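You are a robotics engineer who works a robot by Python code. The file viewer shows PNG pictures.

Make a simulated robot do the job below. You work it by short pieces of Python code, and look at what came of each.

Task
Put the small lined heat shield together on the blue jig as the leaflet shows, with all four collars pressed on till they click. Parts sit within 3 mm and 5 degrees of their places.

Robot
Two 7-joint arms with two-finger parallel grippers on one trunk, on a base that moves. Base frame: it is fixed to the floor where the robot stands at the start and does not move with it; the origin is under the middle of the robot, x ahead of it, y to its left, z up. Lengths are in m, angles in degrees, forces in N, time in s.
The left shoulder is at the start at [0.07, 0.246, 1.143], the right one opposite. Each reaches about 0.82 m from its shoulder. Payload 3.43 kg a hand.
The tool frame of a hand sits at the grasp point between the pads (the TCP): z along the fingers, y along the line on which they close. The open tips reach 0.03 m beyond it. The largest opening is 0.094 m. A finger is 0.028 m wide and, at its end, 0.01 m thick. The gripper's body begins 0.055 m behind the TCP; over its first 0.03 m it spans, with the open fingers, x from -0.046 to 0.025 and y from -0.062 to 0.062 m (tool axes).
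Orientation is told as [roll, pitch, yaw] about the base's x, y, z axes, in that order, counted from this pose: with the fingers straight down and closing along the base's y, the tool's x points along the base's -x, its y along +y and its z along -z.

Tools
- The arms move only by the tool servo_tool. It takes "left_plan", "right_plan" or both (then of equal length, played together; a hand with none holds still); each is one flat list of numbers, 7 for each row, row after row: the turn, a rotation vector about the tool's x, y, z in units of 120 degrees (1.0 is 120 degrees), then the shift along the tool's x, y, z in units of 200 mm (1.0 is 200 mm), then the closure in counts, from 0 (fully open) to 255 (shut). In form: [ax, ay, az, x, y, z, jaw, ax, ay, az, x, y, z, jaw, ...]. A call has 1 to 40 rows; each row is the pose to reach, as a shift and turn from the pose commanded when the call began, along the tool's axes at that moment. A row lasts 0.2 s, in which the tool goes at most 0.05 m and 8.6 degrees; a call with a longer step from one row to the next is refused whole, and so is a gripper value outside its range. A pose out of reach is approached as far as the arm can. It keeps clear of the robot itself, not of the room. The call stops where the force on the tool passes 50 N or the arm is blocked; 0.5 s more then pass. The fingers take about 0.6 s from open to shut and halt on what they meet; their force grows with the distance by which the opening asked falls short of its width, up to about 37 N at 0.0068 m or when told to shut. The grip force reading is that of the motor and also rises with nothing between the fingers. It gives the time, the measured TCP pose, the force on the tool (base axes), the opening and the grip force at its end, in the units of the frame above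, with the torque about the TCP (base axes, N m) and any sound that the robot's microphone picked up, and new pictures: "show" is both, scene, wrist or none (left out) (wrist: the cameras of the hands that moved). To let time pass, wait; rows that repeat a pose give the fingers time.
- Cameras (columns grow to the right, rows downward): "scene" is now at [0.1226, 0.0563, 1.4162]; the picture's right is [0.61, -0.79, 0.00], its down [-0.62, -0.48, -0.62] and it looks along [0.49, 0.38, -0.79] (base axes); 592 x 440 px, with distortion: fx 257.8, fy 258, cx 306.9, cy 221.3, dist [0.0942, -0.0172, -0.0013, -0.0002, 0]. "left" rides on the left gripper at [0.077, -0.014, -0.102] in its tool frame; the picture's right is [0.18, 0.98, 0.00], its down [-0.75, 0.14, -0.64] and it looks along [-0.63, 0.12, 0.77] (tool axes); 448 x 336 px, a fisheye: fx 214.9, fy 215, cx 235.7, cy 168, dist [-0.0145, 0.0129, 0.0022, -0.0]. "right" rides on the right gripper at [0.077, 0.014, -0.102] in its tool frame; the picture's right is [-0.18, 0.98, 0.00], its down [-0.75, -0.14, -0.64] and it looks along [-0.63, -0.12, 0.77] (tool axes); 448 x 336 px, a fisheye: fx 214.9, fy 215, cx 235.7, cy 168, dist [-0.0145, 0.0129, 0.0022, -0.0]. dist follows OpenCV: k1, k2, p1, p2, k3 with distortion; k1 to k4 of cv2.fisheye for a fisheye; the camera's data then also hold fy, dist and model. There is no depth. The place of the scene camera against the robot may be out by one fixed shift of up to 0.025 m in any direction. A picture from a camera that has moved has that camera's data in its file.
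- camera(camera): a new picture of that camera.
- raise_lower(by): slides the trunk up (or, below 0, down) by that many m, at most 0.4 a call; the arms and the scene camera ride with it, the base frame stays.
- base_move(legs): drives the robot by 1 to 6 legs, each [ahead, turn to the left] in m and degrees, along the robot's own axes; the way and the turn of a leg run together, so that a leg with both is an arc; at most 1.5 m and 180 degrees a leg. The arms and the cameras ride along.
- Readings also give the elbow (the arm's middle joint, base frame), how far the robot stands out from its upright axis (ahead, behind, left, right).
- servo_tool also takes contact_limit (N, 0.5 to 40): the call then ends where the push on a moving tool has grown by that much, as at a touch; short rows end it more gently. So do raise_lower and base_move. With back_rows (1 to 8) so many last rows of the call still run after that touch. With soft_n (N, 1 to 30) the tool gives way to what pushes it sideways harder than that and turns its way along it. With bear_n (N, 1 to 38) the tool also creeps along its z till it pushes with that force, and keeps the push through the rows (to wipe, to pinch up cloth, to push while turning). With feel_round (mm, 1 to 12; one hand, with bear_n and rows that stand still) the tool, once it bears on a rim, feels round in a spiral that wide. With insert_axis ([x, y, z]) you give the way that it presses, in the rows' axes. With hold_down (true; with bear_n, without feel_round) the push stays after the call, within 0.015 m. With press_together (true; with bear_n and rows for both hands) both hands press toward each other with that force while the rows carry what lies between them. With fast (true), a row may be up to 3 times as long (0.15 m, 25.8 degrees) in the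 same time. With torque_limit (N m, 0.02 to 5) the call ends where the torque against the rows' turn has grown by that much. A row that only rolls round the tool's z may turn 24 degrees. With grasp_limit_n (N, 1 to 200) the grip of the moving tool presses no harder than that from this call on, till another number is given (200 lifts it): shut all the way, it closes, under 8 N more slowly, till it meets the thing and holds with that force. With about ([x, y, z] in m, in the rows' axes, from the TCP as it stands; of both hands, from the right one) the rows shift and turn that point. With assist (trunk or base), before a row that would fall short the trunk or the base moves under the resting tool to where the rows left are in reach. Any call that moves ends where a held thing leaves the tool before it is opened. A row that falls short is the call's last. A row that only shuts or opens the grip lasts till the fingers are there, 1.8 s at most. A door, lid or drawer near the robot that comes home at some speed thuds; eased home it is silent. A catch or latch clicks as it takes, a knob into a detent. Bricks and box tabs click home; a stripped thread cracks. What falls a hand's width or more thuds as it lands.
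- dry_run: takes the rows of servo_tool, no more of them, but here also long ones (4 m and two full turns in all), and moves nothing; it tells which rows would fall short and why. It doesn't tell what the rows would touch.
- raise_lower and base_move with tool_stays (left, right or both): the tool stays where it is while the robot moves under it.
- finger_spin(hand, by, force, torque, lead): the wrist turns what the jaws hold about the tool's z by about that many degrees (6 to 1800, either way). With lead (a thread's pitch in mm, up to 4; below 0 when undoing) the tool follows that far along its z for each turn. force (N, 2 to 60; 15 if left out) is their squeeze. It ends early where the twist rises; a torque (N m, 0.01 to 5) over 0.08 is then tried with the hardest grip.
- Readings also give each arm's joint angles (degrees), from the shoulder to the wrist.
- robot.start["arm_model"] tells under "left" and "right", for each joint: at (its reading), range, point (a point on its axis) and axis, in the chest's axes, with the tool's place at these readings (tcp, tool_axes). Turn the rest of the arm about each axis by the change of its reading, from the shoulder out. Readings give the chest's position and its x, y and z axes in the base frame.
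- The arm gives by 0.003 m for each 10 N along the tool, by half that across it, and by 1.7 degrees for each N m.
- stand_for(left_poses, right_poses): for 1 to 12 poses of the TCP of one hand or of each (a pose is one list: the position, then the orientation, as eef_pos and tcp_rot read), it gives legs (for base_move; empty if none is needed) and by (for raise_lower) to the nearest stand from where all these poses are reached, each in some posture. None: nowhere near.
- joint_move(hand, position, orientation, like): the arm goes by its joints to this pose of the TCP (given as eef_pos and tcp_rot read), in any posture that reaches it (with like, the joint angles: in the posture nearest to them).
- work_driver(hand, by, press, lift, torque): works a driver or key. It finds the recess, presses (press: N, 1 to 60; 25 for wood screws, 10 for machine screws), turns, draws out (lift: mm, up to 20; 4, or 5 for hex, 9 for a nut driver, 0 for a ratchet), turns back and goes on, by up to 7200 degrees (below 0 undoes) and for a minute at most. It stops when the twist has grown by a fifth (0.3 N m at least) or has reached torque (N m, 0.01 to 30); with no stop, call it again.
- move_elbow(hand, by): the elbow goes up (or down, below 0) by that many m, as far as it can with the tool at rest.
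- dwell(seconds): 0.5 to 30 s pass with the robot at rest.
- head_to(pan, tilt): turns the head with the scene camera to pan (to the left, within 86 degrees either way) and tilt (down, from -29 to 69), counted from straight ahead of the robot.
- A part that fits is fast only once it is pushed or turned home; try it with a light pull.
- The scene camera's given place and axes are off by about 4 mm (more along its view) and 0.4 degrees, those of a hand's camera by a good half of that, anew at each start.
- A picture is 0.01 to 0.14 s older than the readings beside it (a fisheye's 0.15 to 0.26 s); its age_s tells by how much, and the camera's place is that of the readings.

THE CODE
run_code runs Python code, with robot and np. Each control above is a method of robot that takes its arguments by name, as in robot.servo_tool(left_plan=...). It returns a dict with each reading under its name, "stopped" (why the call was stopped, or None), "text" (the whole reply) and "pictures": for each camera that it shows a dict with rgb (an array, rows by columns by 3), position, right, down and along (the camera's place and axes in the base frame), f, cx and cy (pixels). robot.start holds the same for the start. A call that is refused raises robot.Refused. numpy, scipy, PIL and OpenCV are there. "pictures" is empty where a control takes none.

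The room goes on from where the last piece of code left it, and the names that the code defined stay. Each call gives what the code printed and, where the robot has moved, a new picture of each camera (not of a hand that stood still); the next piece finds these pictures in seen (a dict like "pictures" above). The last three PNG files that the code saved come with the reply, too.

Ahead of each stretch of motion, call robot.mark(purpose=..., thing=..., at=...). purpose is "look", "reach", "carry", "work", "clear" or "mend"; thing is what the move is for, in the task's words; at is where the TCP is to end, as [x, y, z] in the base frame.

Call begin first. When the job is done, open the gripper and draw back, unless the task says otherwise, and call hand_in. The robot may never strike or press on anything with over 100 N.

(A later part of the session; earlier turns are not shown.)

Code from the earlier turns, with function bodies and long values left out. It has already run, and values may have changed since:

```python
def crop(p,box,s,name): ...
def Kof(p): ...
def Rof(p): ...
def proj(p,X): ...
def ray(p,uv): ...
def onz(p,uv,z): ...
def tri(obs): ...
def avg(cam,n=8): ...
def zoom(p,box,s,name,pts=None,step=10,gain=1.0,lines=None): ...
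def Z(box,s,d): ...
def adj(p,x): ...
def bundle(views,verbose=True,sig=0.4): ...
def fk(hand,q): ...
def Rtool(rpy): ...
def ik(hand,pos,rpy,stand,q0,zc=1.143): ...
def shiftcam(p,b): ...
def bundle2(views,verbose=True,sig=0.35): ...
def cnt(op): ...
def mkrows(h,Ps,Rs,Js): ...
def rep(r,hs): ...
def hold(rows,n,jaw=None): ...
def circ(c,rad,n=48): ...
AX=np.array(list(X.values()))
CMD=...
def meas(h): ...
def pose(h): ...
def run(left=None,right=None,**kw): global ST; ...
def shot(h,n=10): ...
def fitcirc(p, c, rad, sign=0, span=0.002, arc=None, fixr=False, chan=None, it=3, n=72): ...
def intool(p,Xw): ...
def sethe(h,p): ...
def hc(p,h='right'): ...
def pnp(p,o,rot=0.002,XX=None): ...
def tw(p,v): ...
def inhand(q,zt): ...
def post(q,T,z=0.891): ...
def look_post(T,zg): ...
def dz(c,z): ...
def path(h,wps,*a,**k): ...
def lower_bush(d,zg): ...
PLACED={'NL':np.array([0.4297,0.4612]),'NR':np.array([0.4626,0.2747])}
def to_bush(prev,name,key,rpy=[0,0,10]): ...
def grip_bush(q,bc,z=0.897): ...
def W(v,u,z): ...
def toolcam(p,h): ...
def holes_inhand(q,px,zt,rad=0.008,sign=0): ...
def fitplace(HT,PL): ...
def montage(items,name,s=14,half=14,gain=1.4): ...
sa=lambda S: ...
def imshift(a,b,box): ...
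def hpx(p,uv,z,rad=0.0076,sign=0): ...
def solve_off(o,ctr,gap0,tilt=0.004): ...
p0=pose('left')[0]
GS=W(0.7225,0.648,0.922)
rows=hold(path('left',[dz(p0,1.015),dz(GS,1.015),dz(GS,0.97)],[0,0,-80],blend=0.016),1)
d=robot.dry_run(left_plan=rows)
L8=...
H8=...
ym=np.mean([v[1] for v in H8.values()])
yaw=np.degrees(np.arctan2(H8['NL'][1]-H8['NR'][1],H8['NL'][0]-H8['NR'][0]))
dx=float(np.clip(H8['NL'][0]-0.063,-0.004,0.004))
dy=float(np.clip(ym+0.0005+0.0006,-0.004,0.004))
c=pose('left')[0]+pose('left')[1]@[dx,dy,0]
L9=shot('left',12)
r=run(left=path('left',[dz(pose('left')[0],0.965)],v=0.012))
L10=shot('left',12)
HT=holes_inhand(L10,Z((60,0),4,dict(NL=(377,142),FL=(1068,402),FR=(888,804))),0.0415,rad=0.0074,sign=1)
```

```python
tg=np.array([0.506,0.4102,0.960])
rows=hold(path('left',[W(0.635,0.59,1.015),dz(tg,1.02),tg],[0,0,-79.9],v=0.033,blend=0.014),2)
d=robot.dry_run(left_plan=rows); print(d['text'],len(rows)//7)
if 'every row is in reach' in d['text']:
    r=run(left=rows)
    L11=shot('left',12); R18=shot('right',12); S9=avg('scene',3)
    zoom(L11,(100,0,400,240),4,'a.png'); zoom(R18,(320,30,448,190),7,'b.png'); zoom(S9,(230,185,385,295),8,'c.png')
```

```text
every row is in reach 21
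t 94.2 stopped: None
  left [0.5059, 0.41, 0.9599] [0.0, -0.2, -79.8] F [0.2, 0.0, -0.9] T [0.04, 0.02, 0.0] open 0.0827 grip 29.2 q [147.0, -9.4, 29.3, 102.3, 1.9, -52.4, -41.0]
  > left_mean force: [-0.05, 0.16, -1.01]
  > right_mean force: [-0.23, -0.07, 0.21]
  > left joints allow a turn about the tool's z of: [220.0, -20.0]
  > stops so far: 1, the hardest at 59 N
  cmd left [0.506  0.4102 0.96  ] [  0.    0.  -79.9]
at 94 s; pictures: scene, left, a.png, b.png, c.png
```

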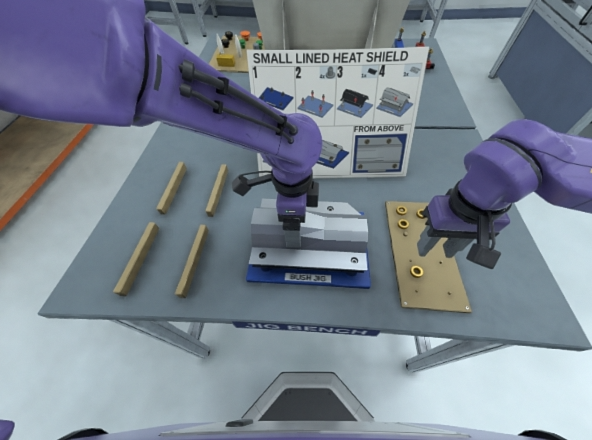

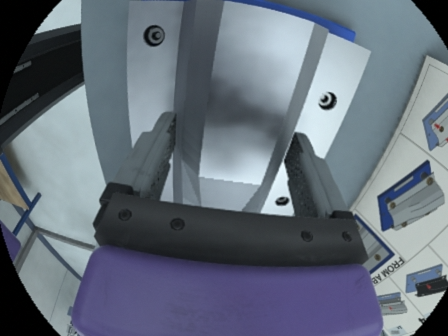

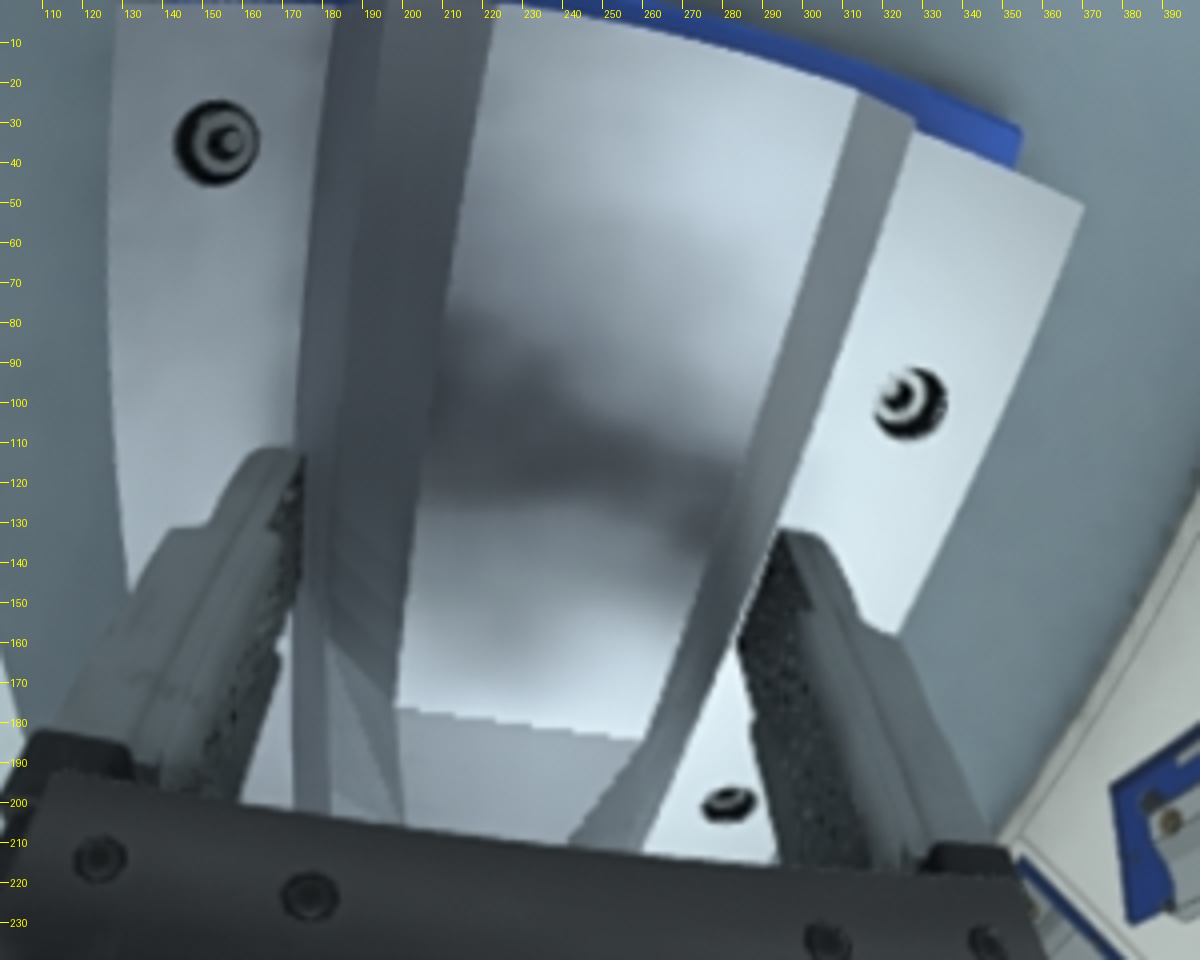

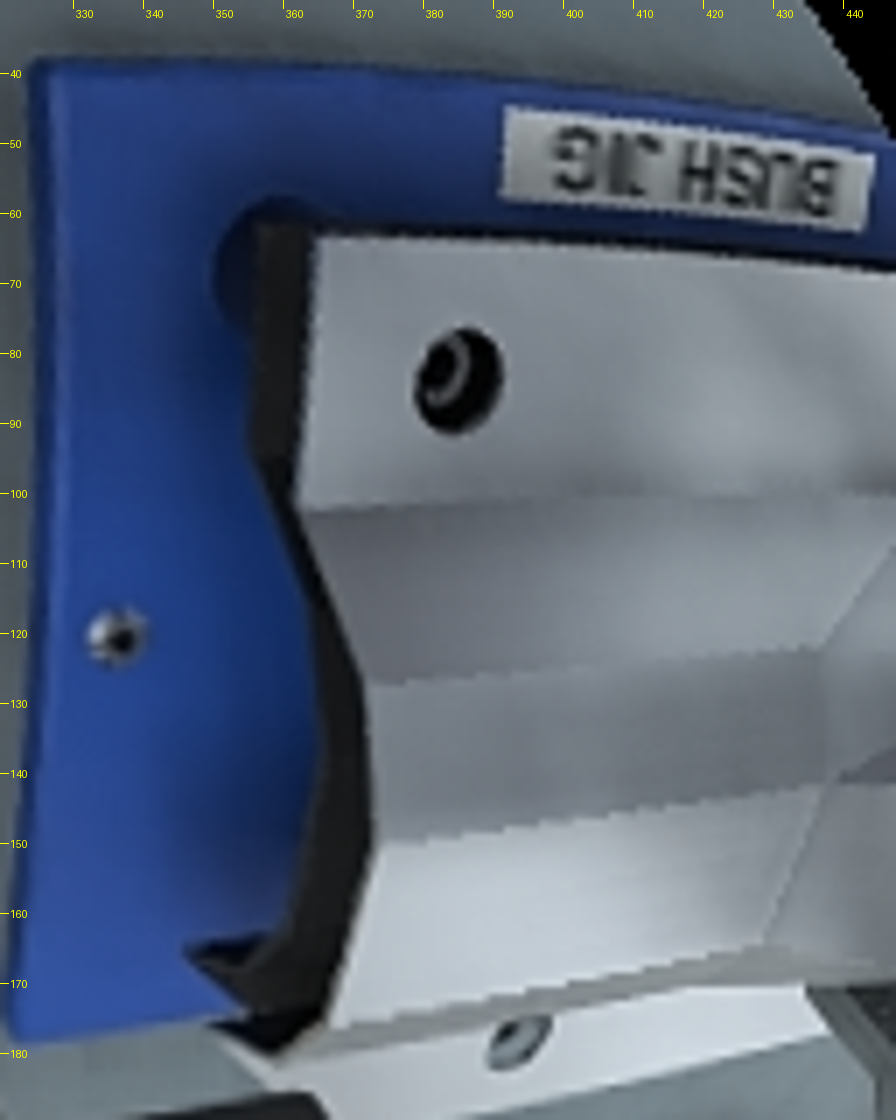

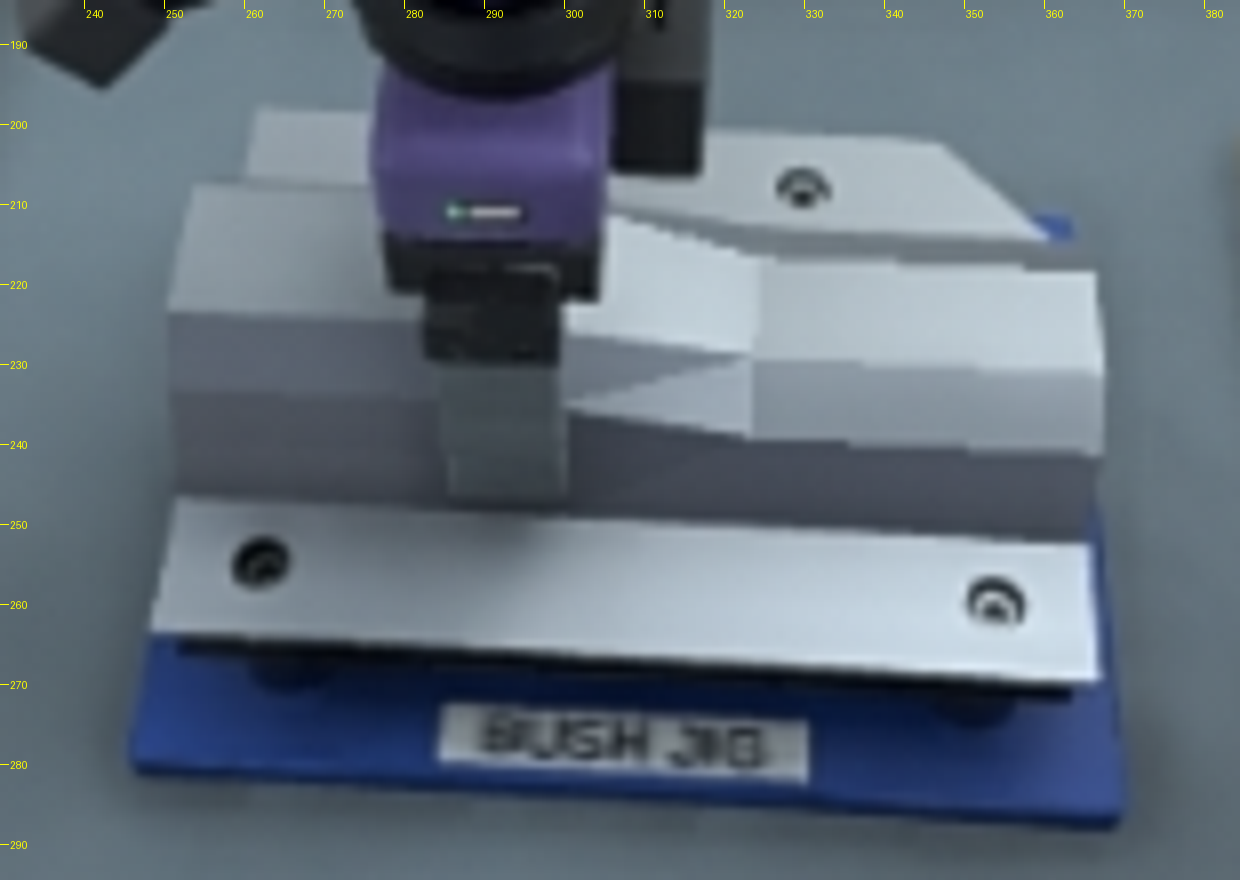

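```python
pl=hc(L11,'left'); pr=hc(R18); ps=sa(S9)
o=[]
hl=Z((100,0),4,dict(NL=(225,142),FL=(898,397))); hh=Z((100,0),4,dict(NL=(217,143),FL=(911,403)))
for k in hl: o.append((pl,k,hpx(pl,hh[k],0.917,sign=1),hl[k]))
b17=Z((320,30),7,dict(NR=(436,367),FR=(504,1021)))
o.append((pr,'NR',hpx(pr,Z((320,30),7,dict(a=(459,381)))['a'],0.917,sign=1),b17['NR']))
o.append((pr,'FR',Z((320,30),7,dict(a=(521,1038)))['a'],b17['FR']))
b8=Z((230,185),8,dict(NL=(266,572),NR=(994,611),FR=(803,198)))
for k,uv in Z((230,185),8,dict(NL=(262,562),NR=(996,603),FR=(803,188))).items(): o.append((ps,k,uv,b8[k]))
off=solve_off(o,meas('left')[0],0.007)
assert np.abs(off[:2]).max()<0.002 and abs(np.degrees(off[3]))<0.6
c=pose('left')[0]-[0.8*off[0],0.8*off[1],0]
r=run(left=path('left',[dz(c,0.957),dz(c,0.934)],[0,0,-79.9-np.degrees(off[3])],v=0.004,blend=0,rwin=(0,0.15)),contact_limit=5)
L12=shot('left',12); R19=shot('right',12); S10=avg('scene',3)
zoom(L12,(100,0,400,240),4,'a.png'); zoom(R19,(320,30,448,190),7,'b.png'); zoom(S10,(230,185,385,295),8,'c.png')
```

```text
plate minus bushes mm [0.1657 0.5983 5.4109] yaw,rx,ry deg [0.0259 0.0337 0.0098] sd [0.1785 0.2022 0.3092 1.5844 3.03   3.3709] res [-0.1 -0.3 -0.4  0.1 -0.1 -0.  -0.4  0.3 -0.1 -0.1 -0.1 -0.3 -0.1 -0.2]
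t 96.3 stopped: stopped in row 8 (left hand): the force on the tool changed by as much as was asked; the commanded pose now lies on the row's line, as far along as the tool got
  left [0.5059, 0.4095, 0.9428] [0.0, -0.3, -79.8] F [0.2, 0.0, -1.0] T [0.06, -0.01, -0.04] open 0.0828 grip 28.9 q [145.1, -10.4, 28.7, 102.5, 0.7, -49.6, -41.5]
  > left joints allow a turn about the tool's z of: [220.0, -20.0]
  > stops so far: 1, the hardest at 59 N
  > stopped in row 8 (left hand): the force on the tool changed by as much as was asked; the commanded pose now lies on the row's line, as far along as the tool got
  cmd left [0.5059 0.4095 0.9428] [  0.   -0.3 -79.8]
at 96 s; pictures: scene, left, a.png, b.png, c.png
```

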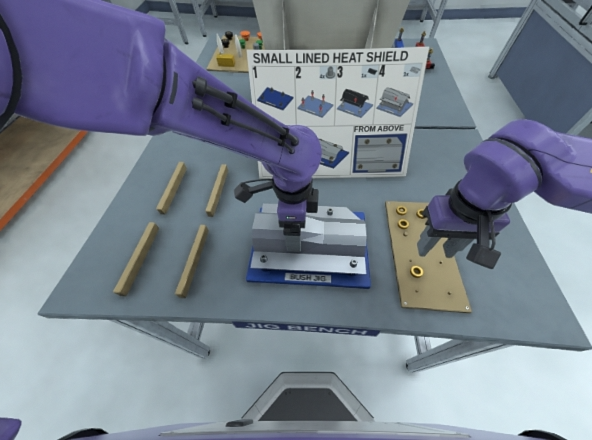

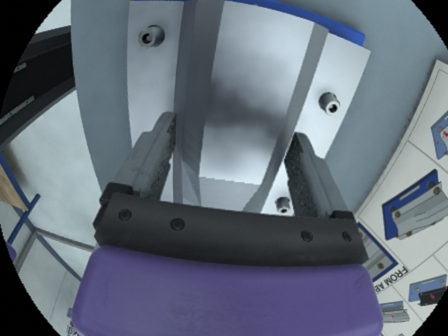

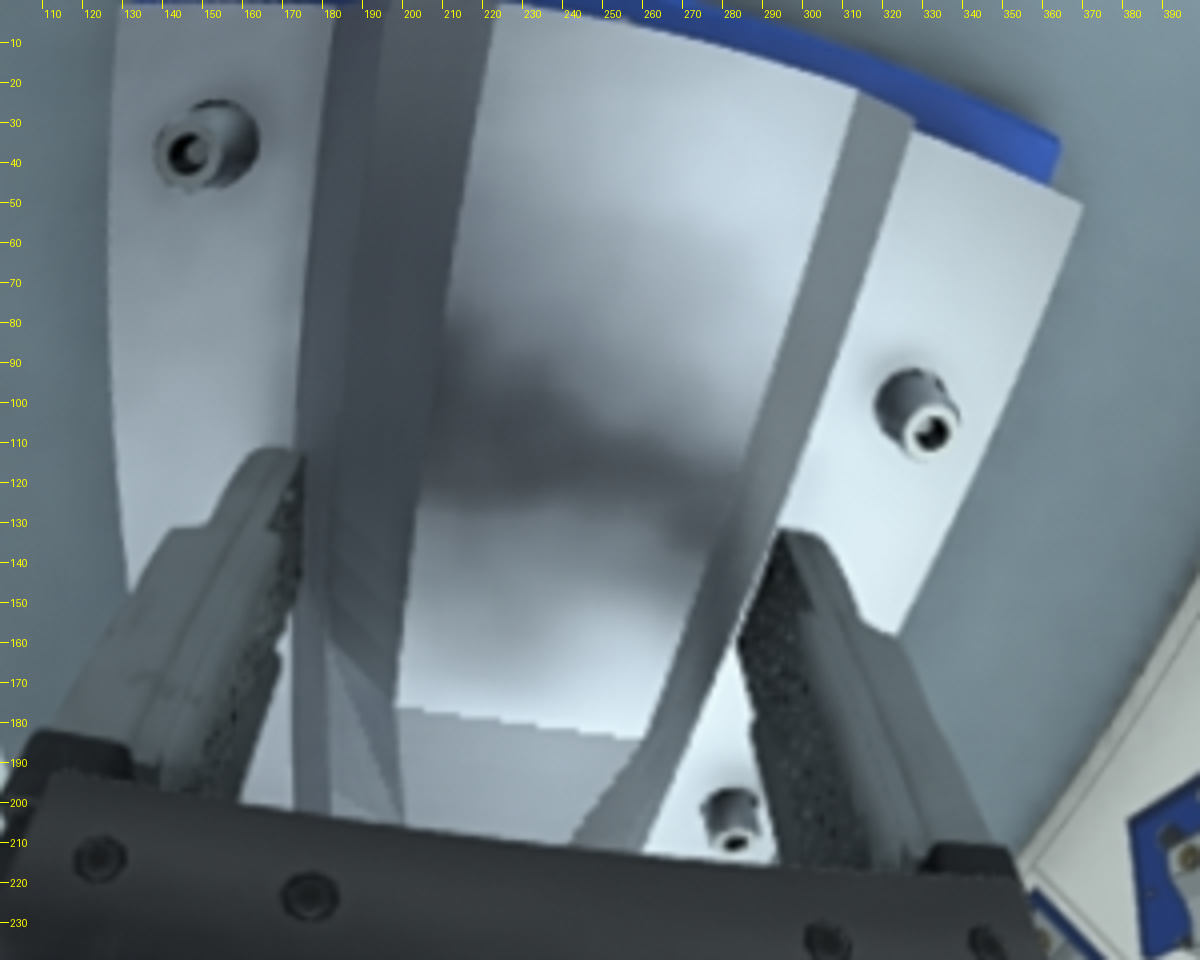

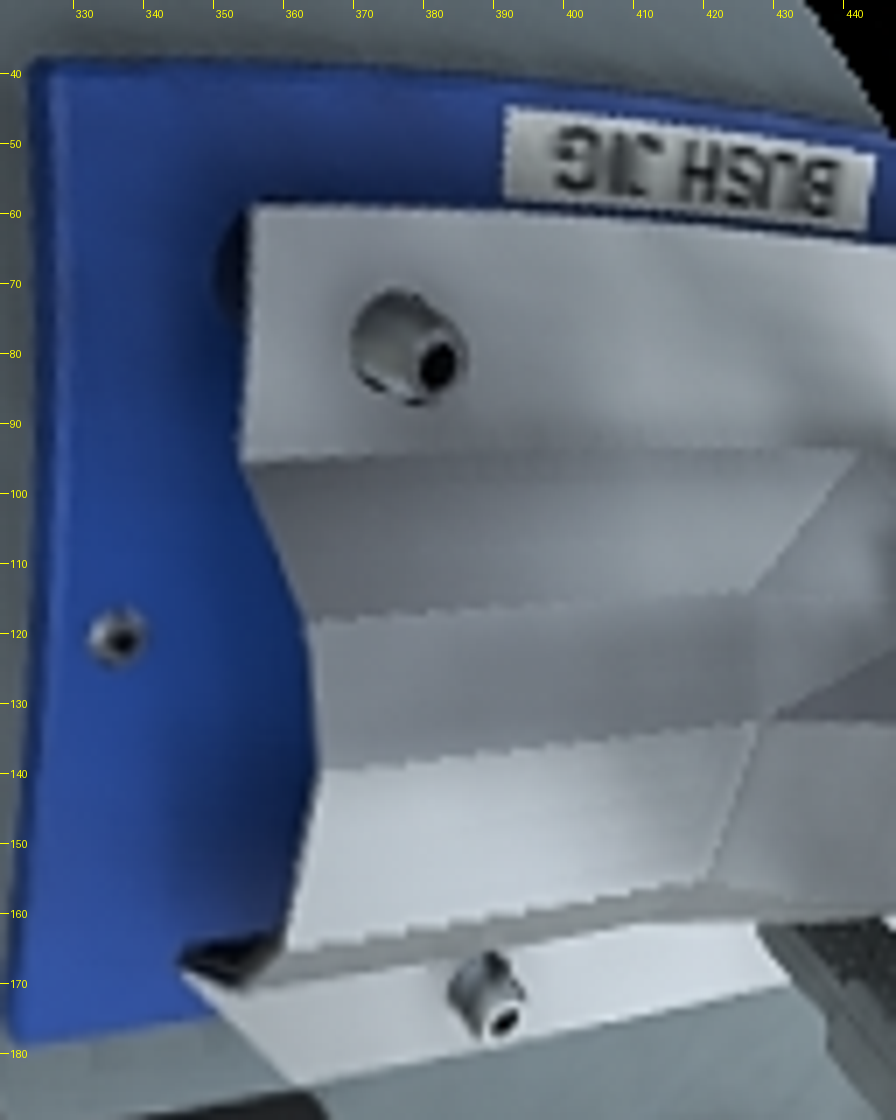

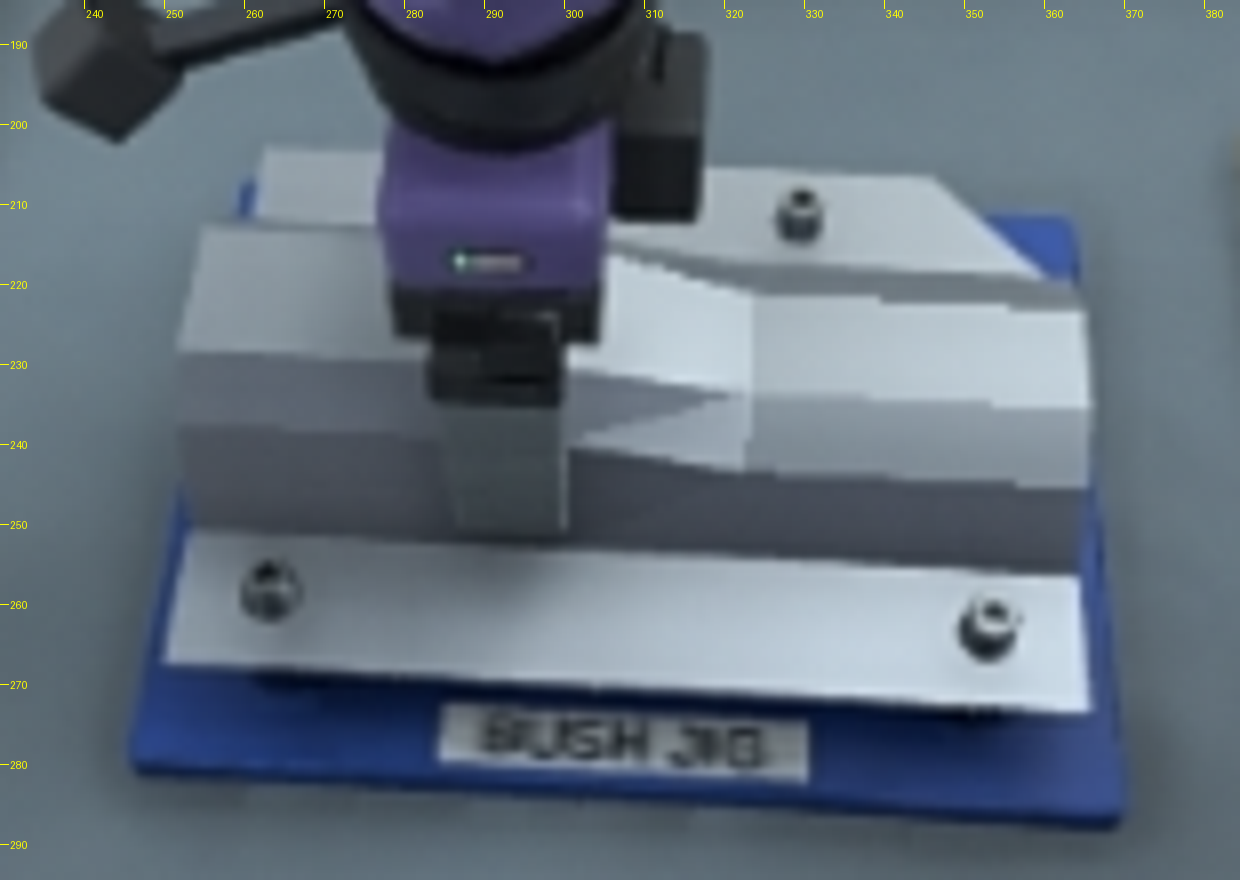

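```python
print(meas('right'),CMD['right'][0])
CMD['right']=(CMD['right'][0]+[0.0025,0,0.0003],CMD['right'][1])
p0=pose('left')[0]; PK=W(0.55,0.63,1.12)
robot.mark(purpose="clear",thing="silver heat shield",at=[float(v) for v in PK])
r=run(left=[0,0,0,0,0,0,0.]*2); assert r['left_opening']>0.09
COL={'c1':np.array([0.4945,0.1357,0.8667]),'c2':np.array([0.6153,0.166,0.8667]),'c3':np.array([0.656,0.1712,0.8667]),'c4':np.array([0.6585,0.1212,0.8667])}
OPC=cnt(0.038)
lrows=path('left',[dz(p0,1.03),PK],[0,0,-80],blend=0.02); n=len(lrows)//7
rrows=path('right',[dz(COL['c1'],0.91)],[0,0,10],n=n)
robot.mark(purpose="reach",thing="first collar",at=[0.4945,0.1357,0.890])
r=run(left=lrows,right=rrows)
def see_collar(k):
    q=shot('right'); p=hc(q)
    a=fitcirc(p,COL[k],0.0073,1,span=0.003); b=fitcirc(p,a[0],0.012,0,span=0.0015,arc=(-80,100)); print(a,b,intool(q,a[0]),'cam',intool(q,q['position']))
    zoom(q,(170,60,310,180),7,'a.png',lines=[proj(p,circ(a[0],.0073)),proj(p,circ(a[0],.012))]); return q,a[0]
R20,cc=see_collar('c1')
L13=shot('left',12); S11=avg('scene',3)
zoom(L13,(165,140,295,220),9,'b.png'); zoom(S11,(230,185,385,295),8,'c.png')
```

```text
(array([0.4979, 0.1347, 0.9846]), array([[-0.9848, -0.1736,  0.0017],
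       [-0.1736,  0.9848,  0.0003],
       [-0.0017,  0.    , -1.    ]])) [0.4945 0.1357 0.985 ]
t 96.8 stopped: None
  left [0.506, 0.4093, 0.9428] [0.2, -0.1, -79.8] F [-0.2, 0.4, 0.9] T [-0.03, -0.03, -0.03] open 0.0941 grip 0.1 q [145.1, -10.4, 28.7, 102.4, 0.7, -49.6, -41.5]
  > left_mean force: [-0.13, -0.14, -0.13]
  > right_mean force: [-0.05, -0.17, -0.07]
  > left joints allow a turn about the tool's z of: [220.0, -20.0]
  > stops so far: 1, the hardest at 59 N
  cmd left [0.5059 0.4095 0.9428] [  0.   -0.3 -79.8]
t 100.2 stopped: None
  left [0.4309, 0.715, 1.1201] [0.3, 0.1, -80.5] F [0.5, -0.7, -0.8] T [0.0, -0.01, -0.01] open 0.0941 grip 0.2 q [169.8, 49.6, 18.4, 106.1, -19.7, -100.3, -38.3]
  right [0.4938, 0.1343, 0.9081] [0.0, -0.1, 10.0] F [0.9, 0.2, -0.3] T [-0.03, 0.03, 0.01] open 0.0369 grip 0.0 q [119.6, 66.8, 50.7, 131.7, 65.0, 87.6, -141.7]
  > left joints allow a turn about the tool's z of: [160.0, -210.0]
  > right joints allow a turn about the tool's z of: [320.0, -30.0]
  > stops so far: 1, the hardest at 59 N
  cmd left [0.4322 0.7159 1.12  ] [  0.   0. -80.]
  cmd right [0.4945 0.1357 0.91  ] [ 0.  0. 10.]
(array([0.4946, 0.1359, 0.8667]), np.float64(0.007852293543810425), 0.8055555555555556) (array([0.4946, 0.136 , 0.8667]), np.float64(0.012095300549985344), 0.8888888888888888) [-0.001   0.0015  0.0414] cam [ 0.0776  0.0133 -0.1016]
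at 100 s; pictures: scene, right, left, a.png, b.png, c.png
```

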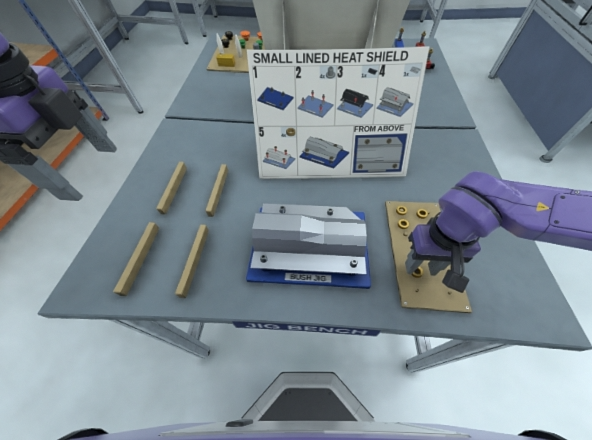

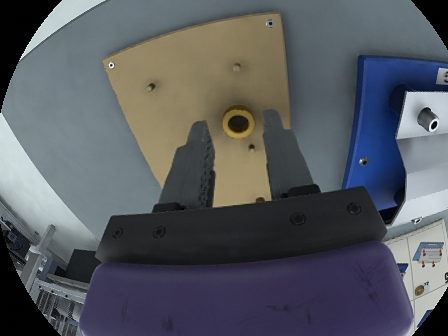

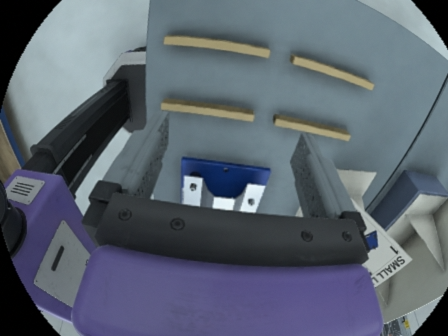

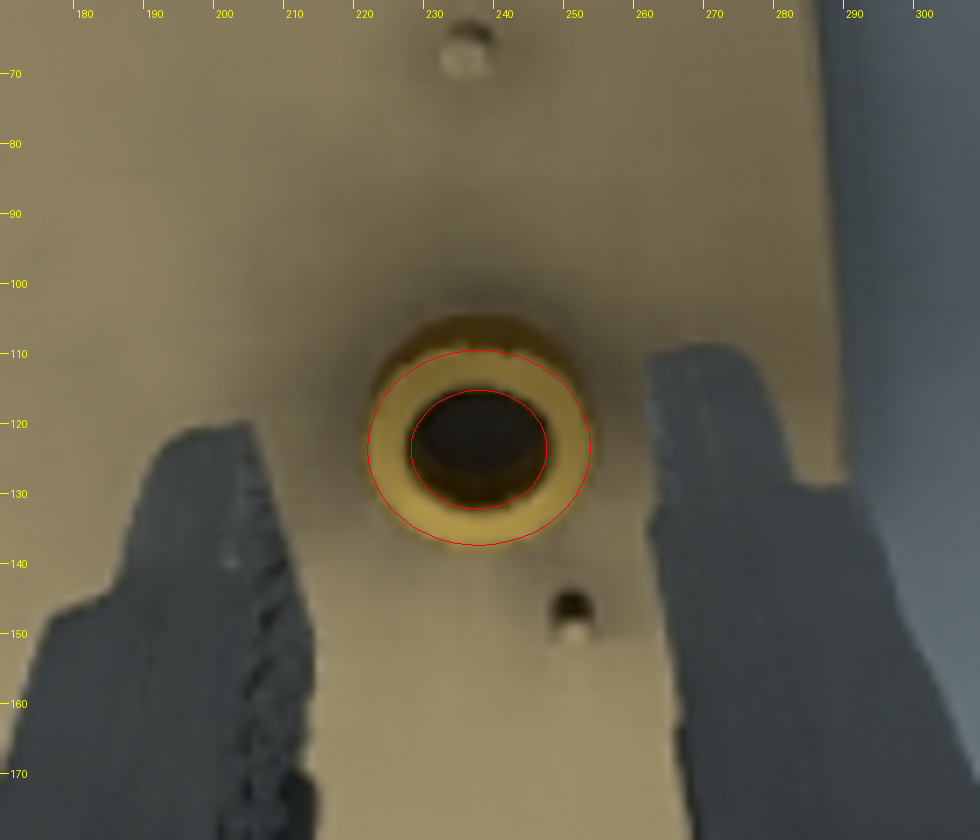

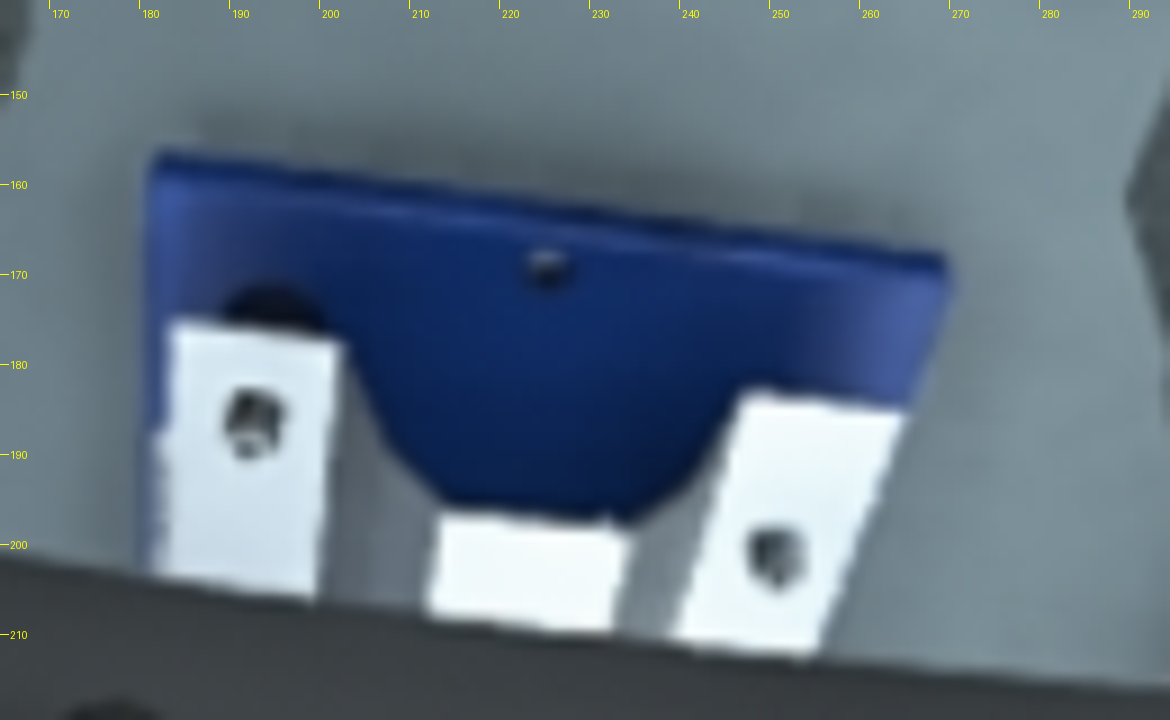

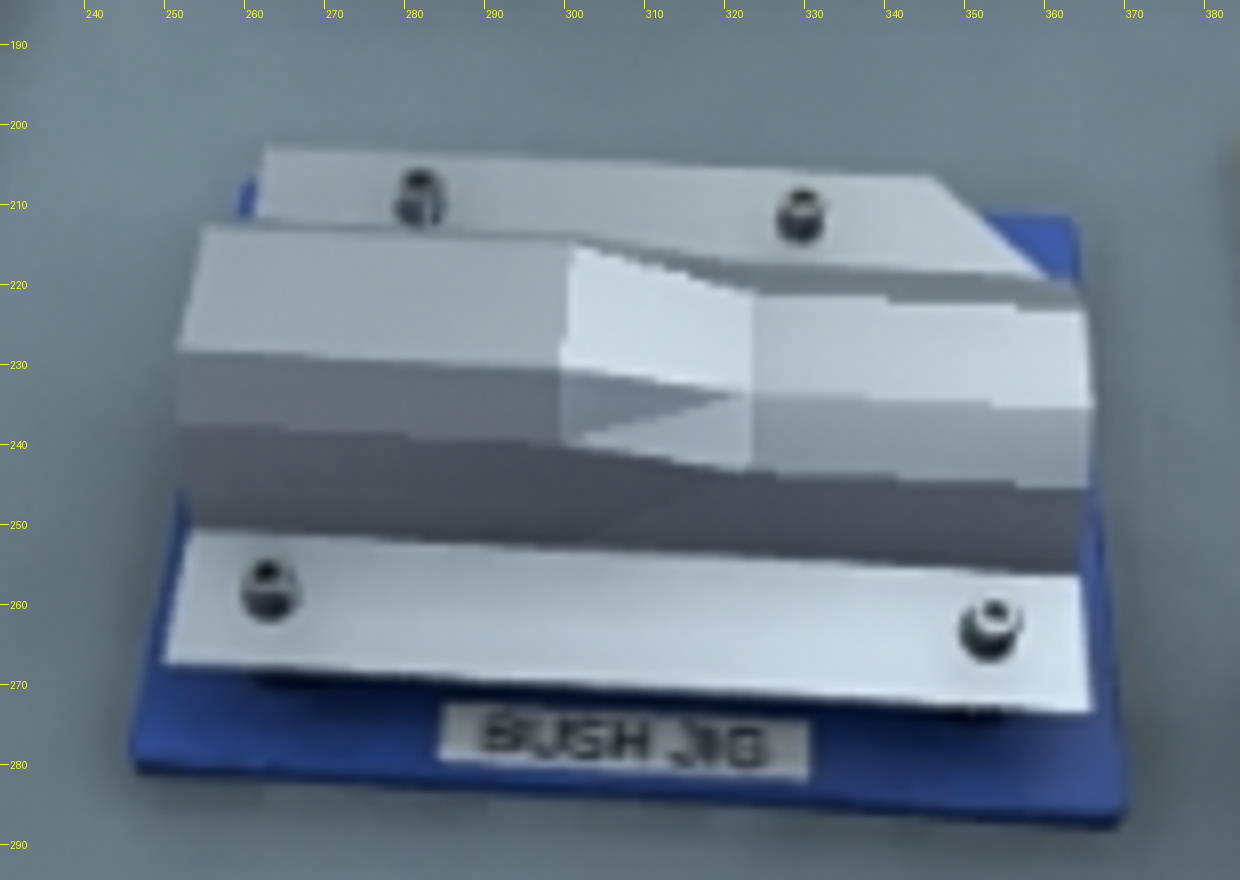

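```python
def grip_collar(q,cc,zt=0.8898):
    o=intool(q,cc); c=pose('right')[0]+pose('right')[1]@[0.7*(o[0]+0.0003),0.7*(o[1]-0.0004),0]
    zm=0.5*(meas('right')[0][2]+q['position'][2]-0.1020); bias=0.7*(pose('right')[0][2]-zm)
    r=run(right=path('right',[dz(c,zt+bias)],v=0.008),contact_limit=5)
    assert not r['stopped'] and np.linalg.norm(r['right_wrist_force'])<4
    r=run(right=[0,0,0,0,0,0,255.],grasp_limit_n=200); assert 0.021<r['right_opening']<0.0255
    return meas('right')[0][2]
zg=grip_collar(R20,cc)
R21=shot('right')
T=PLACED['NL']+[-0.0005,-0.0003]; p0=pose('right')[0]
robot.mark(purpose="carry",thing="first collar",at=[float(T[0]),float(T[1]),0.931])
r=run(right=hold(path('right',[dz(p0,0.985),dz(T,0.995),dz(T,0.962)],[0,0,10],blend=0.016),2))
R22=shot('right',12); p=hc(R22)
ct=intool(R21,fitcirc(hc(R21),tw(R21,[0,0.0004,zg-0.8667]),0.0077,1,span=0.002)[0]); print(ct)
zoom(R21,(195,80,280,165),11,'a.png',gain=1.4,lines=[proj(hc(R21),circ(tw(R21,ct),rr)) for rr in (.0077,.012)])
zoom(R22,(195,80,280,165),11,'b.png',gain=1.2,lines=[proj(p,circ(tw(R22,ct),rr)) for rr in (.0077,.012)]+[proj(p,circ(dz(PLACED['NL'],0.9115),.0058))])
```

```text
t 101.5 stopped: None
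  right [0.4951, 0.1341, 0.8915] [0.0, -0.1, 10.0] F [0.1, -0.2, -0.4] T [0.0, -0.01, 0.03] open 0.0369 grip 0.1 q [117.2, 65.9, 49.7, 131.1, 63.7, 84.8, -140.0]
  > right joints allow a turn about the tool's z of: [320.0, -30.0]
  > stops so far: 1, the hardest at 59 N
  cmd right [0.4949 0.1365 0.8913] [ 0.  0. 10.]
t 102.2 stopped: None
  right [0.4953, 0.1342, 0.8913] [0.0, -0.1, 10.0] F [-0.2, -0.3, -0.2] T [0.0, 0.01, 0.02] open 0.0236 grip 36.8 q [117.2, 65.9, 49.7, 131.0, 63.7, 84.7, -140.0]
  > left_mean force: [0.05, 0.15, -0.03]
  > right_mean force: [-0.02, 0.04, 0.04]
  > right joints allow a turn about the tool's z of: [320.0, -30.0]
  > stops so far: 1, the hardest at 59 N
  cmd right [0.4949 0.1365 0.8913] [ 0.  0. 10.]
t 106.0 stopped: None
  right [0.43, 0.4622, 0.9603] [0.0, -0.1, 10.0] F [0.6, -0.1, -0.1] T [0.0, -0.01, -0.02] open 0.0236 grip 36.4 q [109.4, 1.8, 74.5, 94.4, 82.8, 88.6, -115.8]
  > left_mean force: [-0.28, -0.17, 0.05]
  > right_mean force: [0.08, 0.28, -0.41]
  > right joints allow a turn about the tool's z of: [340.0, -50.0]
  > stops so far: 1, the hardest at 59 N
  cmd right [0.4292 0.4609 0.962 ] [ 0.  0. 10.]
[-0.0021  0.0004  0.0246]
at 106 s; pictures: scene, right, a.png, b.png
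```

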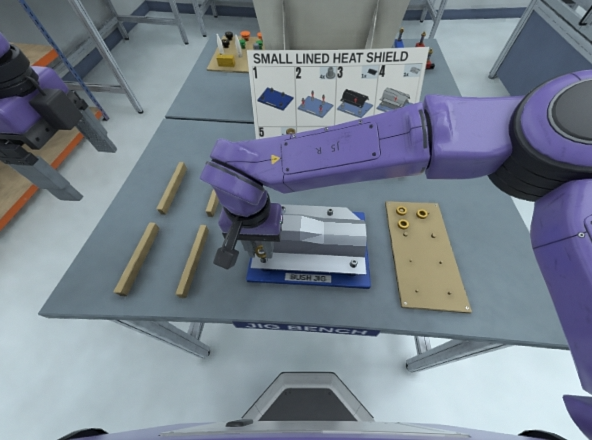

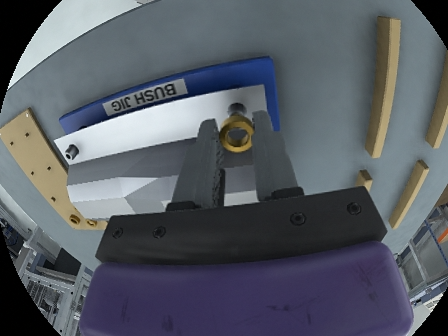

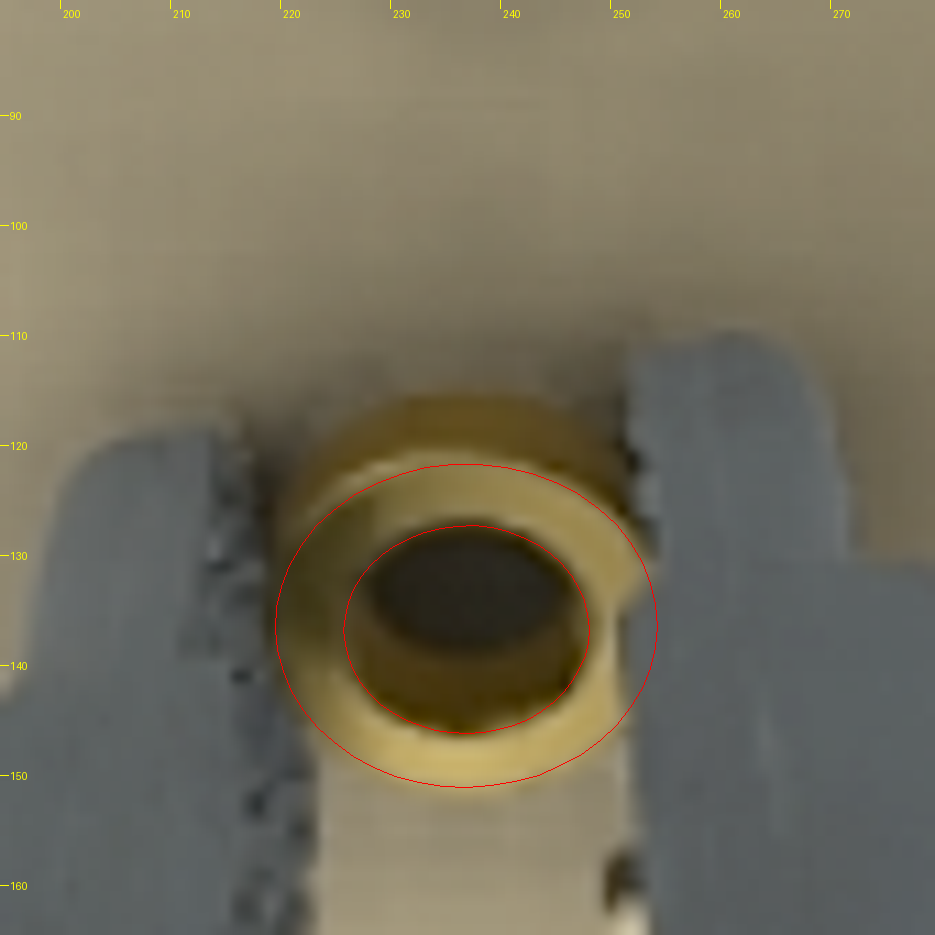

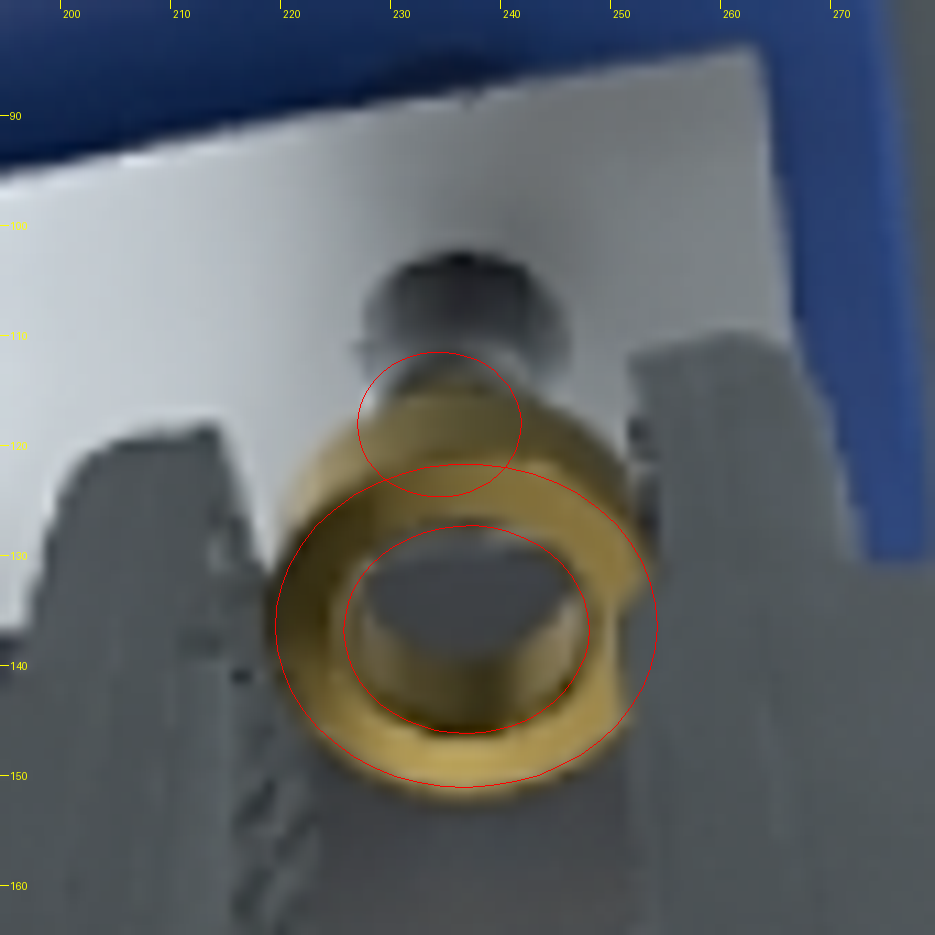

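```python
def smooth_tcp(q,h='right'):
    t,R=q['tcp']; t2=q['position']-R@np.array([0.0775,0.0141,-0.1022]); q2=dict(q); q2['tcp']=(0.5*(t+t2),R); return q2
def collar_inhand(qg):
    q=smooth_tcp(qg); zt=q['tcp'][0][2]-0.867
    a=fitcirc(hc(q),tw(q,[-0.0005,0.0004,zt]),0.0077,1,span=0.002); ct=intool(q,a[0]); print('collar in tool',ct,a[1:],'tcp',q['tcp'][0]); return ct
def aim_collar(q0,ct,T):
    q=smooth_tcp(q0); p=hc(q); best=None
    for dx in (-0.002,0,0.002):
        for dy in (-0.002,0,0.002):
            f=fitcirc(p,dz(np.array(T)+[dx,dy],0.8995),0.0077,1,arc=(100,280),fixr=True,span=0.002)
            if best is None or f[2]>best[2]: best=f
    f=best; d=f[0]-tw(q,ct+[0,0,0.008]); print('tcp',q['tcp'][0],'hole',f,intool(q,f[0]),'shift',d[:2])
    zoom(q,(195,80,280,165),11,'a.png',gain=1.2,lines=[proj(p,circ(tw(q,ct),rr)) for rr in (.0077,.0122)]+[proj(p,circ(dz(f[0],0.911),.0058)),proj(p,circ(f[0],.0077))])
    return d
ct=collar_inhand(R21); d=aim_collar(R22,ct,PLACED['NL'])
```

```text
collar in tool [-0.0016  0.0004  0.0238] (np.float64(0.007988711748815663), 0.7638888888888888) tcp [0.4947 0.1343 0.8908]
tcp [0.4301 0.4615 0.96  ] hole (array([0.4289, 0.4621, 0.8995]), np.float64(0.00770002580359843), 0.9583333333333334) [0.0012 0.0008 0.0605] shift [-0.0028 -0.0001]
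at 106 s; pictures: a.png
```

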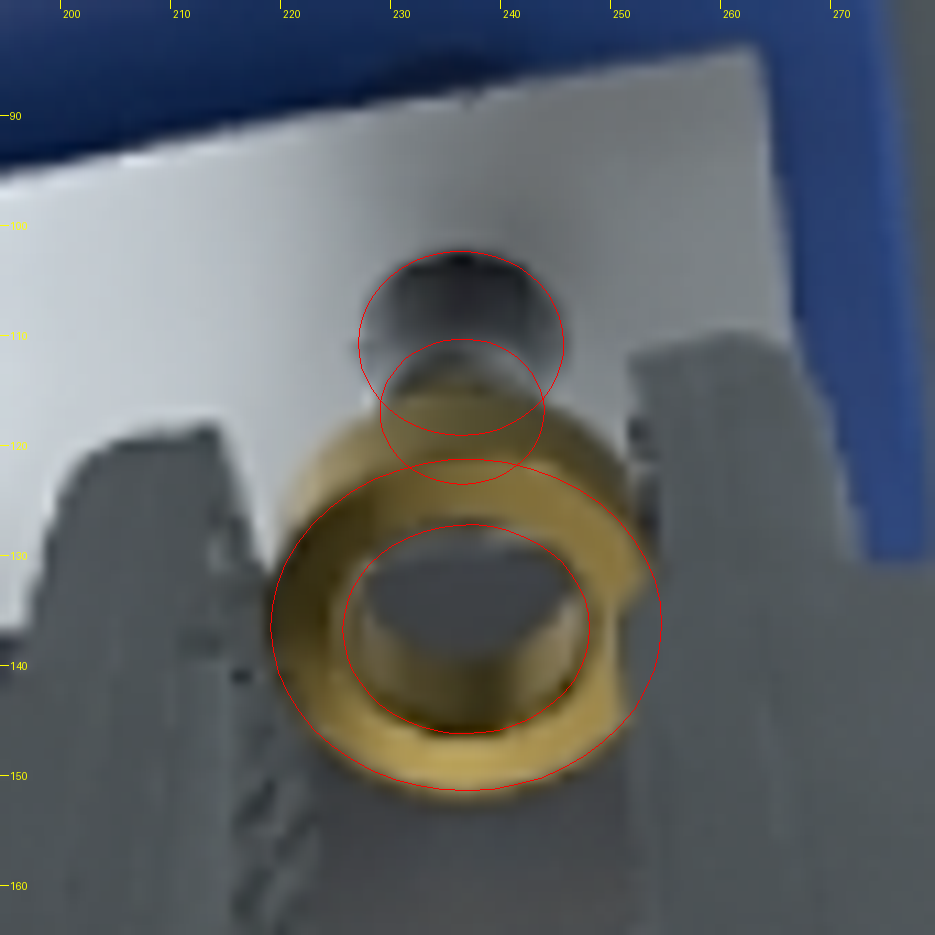

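```python
c=pose('right')[0]+[-0.0019,-0.0002,0]
r=run(right=path('right',[dz(c,0.951),dz(c,0.928)],v=0.0045,blend=0),contact_limit=6)
R23=shot('right',12); zoom(R23,(195,80,280,165),11,'a.png',gain=1.3)
L14=shot('left',12); zoom(L14,(165,150,235,215),12,'b.png')
```

```text
t 108.7 stopped: stopped in row 11 (right hand): the force on the tool changed by as much as was asked; the commanded pose now lies on the row's line, as far along as the tool got
  right [0.4295, 0.4601, 0.9318] [0.2, -0.4, 9.9] F [4.0, 0.4, -0.1] T [0.05, -0.1, 0.01] open 0.0236 grip 37.4 q [106.6, 1.3, 72.4, 95.1, 80.5, 85.3, -112.8]
  > right joints allow a turn about the tool's z of: [340.0, -60.0]
  > heard: snap
  > stops so far: 1, the hardest at 59 N
  > stopped in row 11 (right hand): the force on the tool changed by as much as was asked; the commanded pose now lies on the row's line, as far along as the tool got
  cmd right [0.4295 0.4601 0.9318] [ 0.2 -0.4  9.9]
at 109 s; pictures: scene, right, a.png, b.png
```

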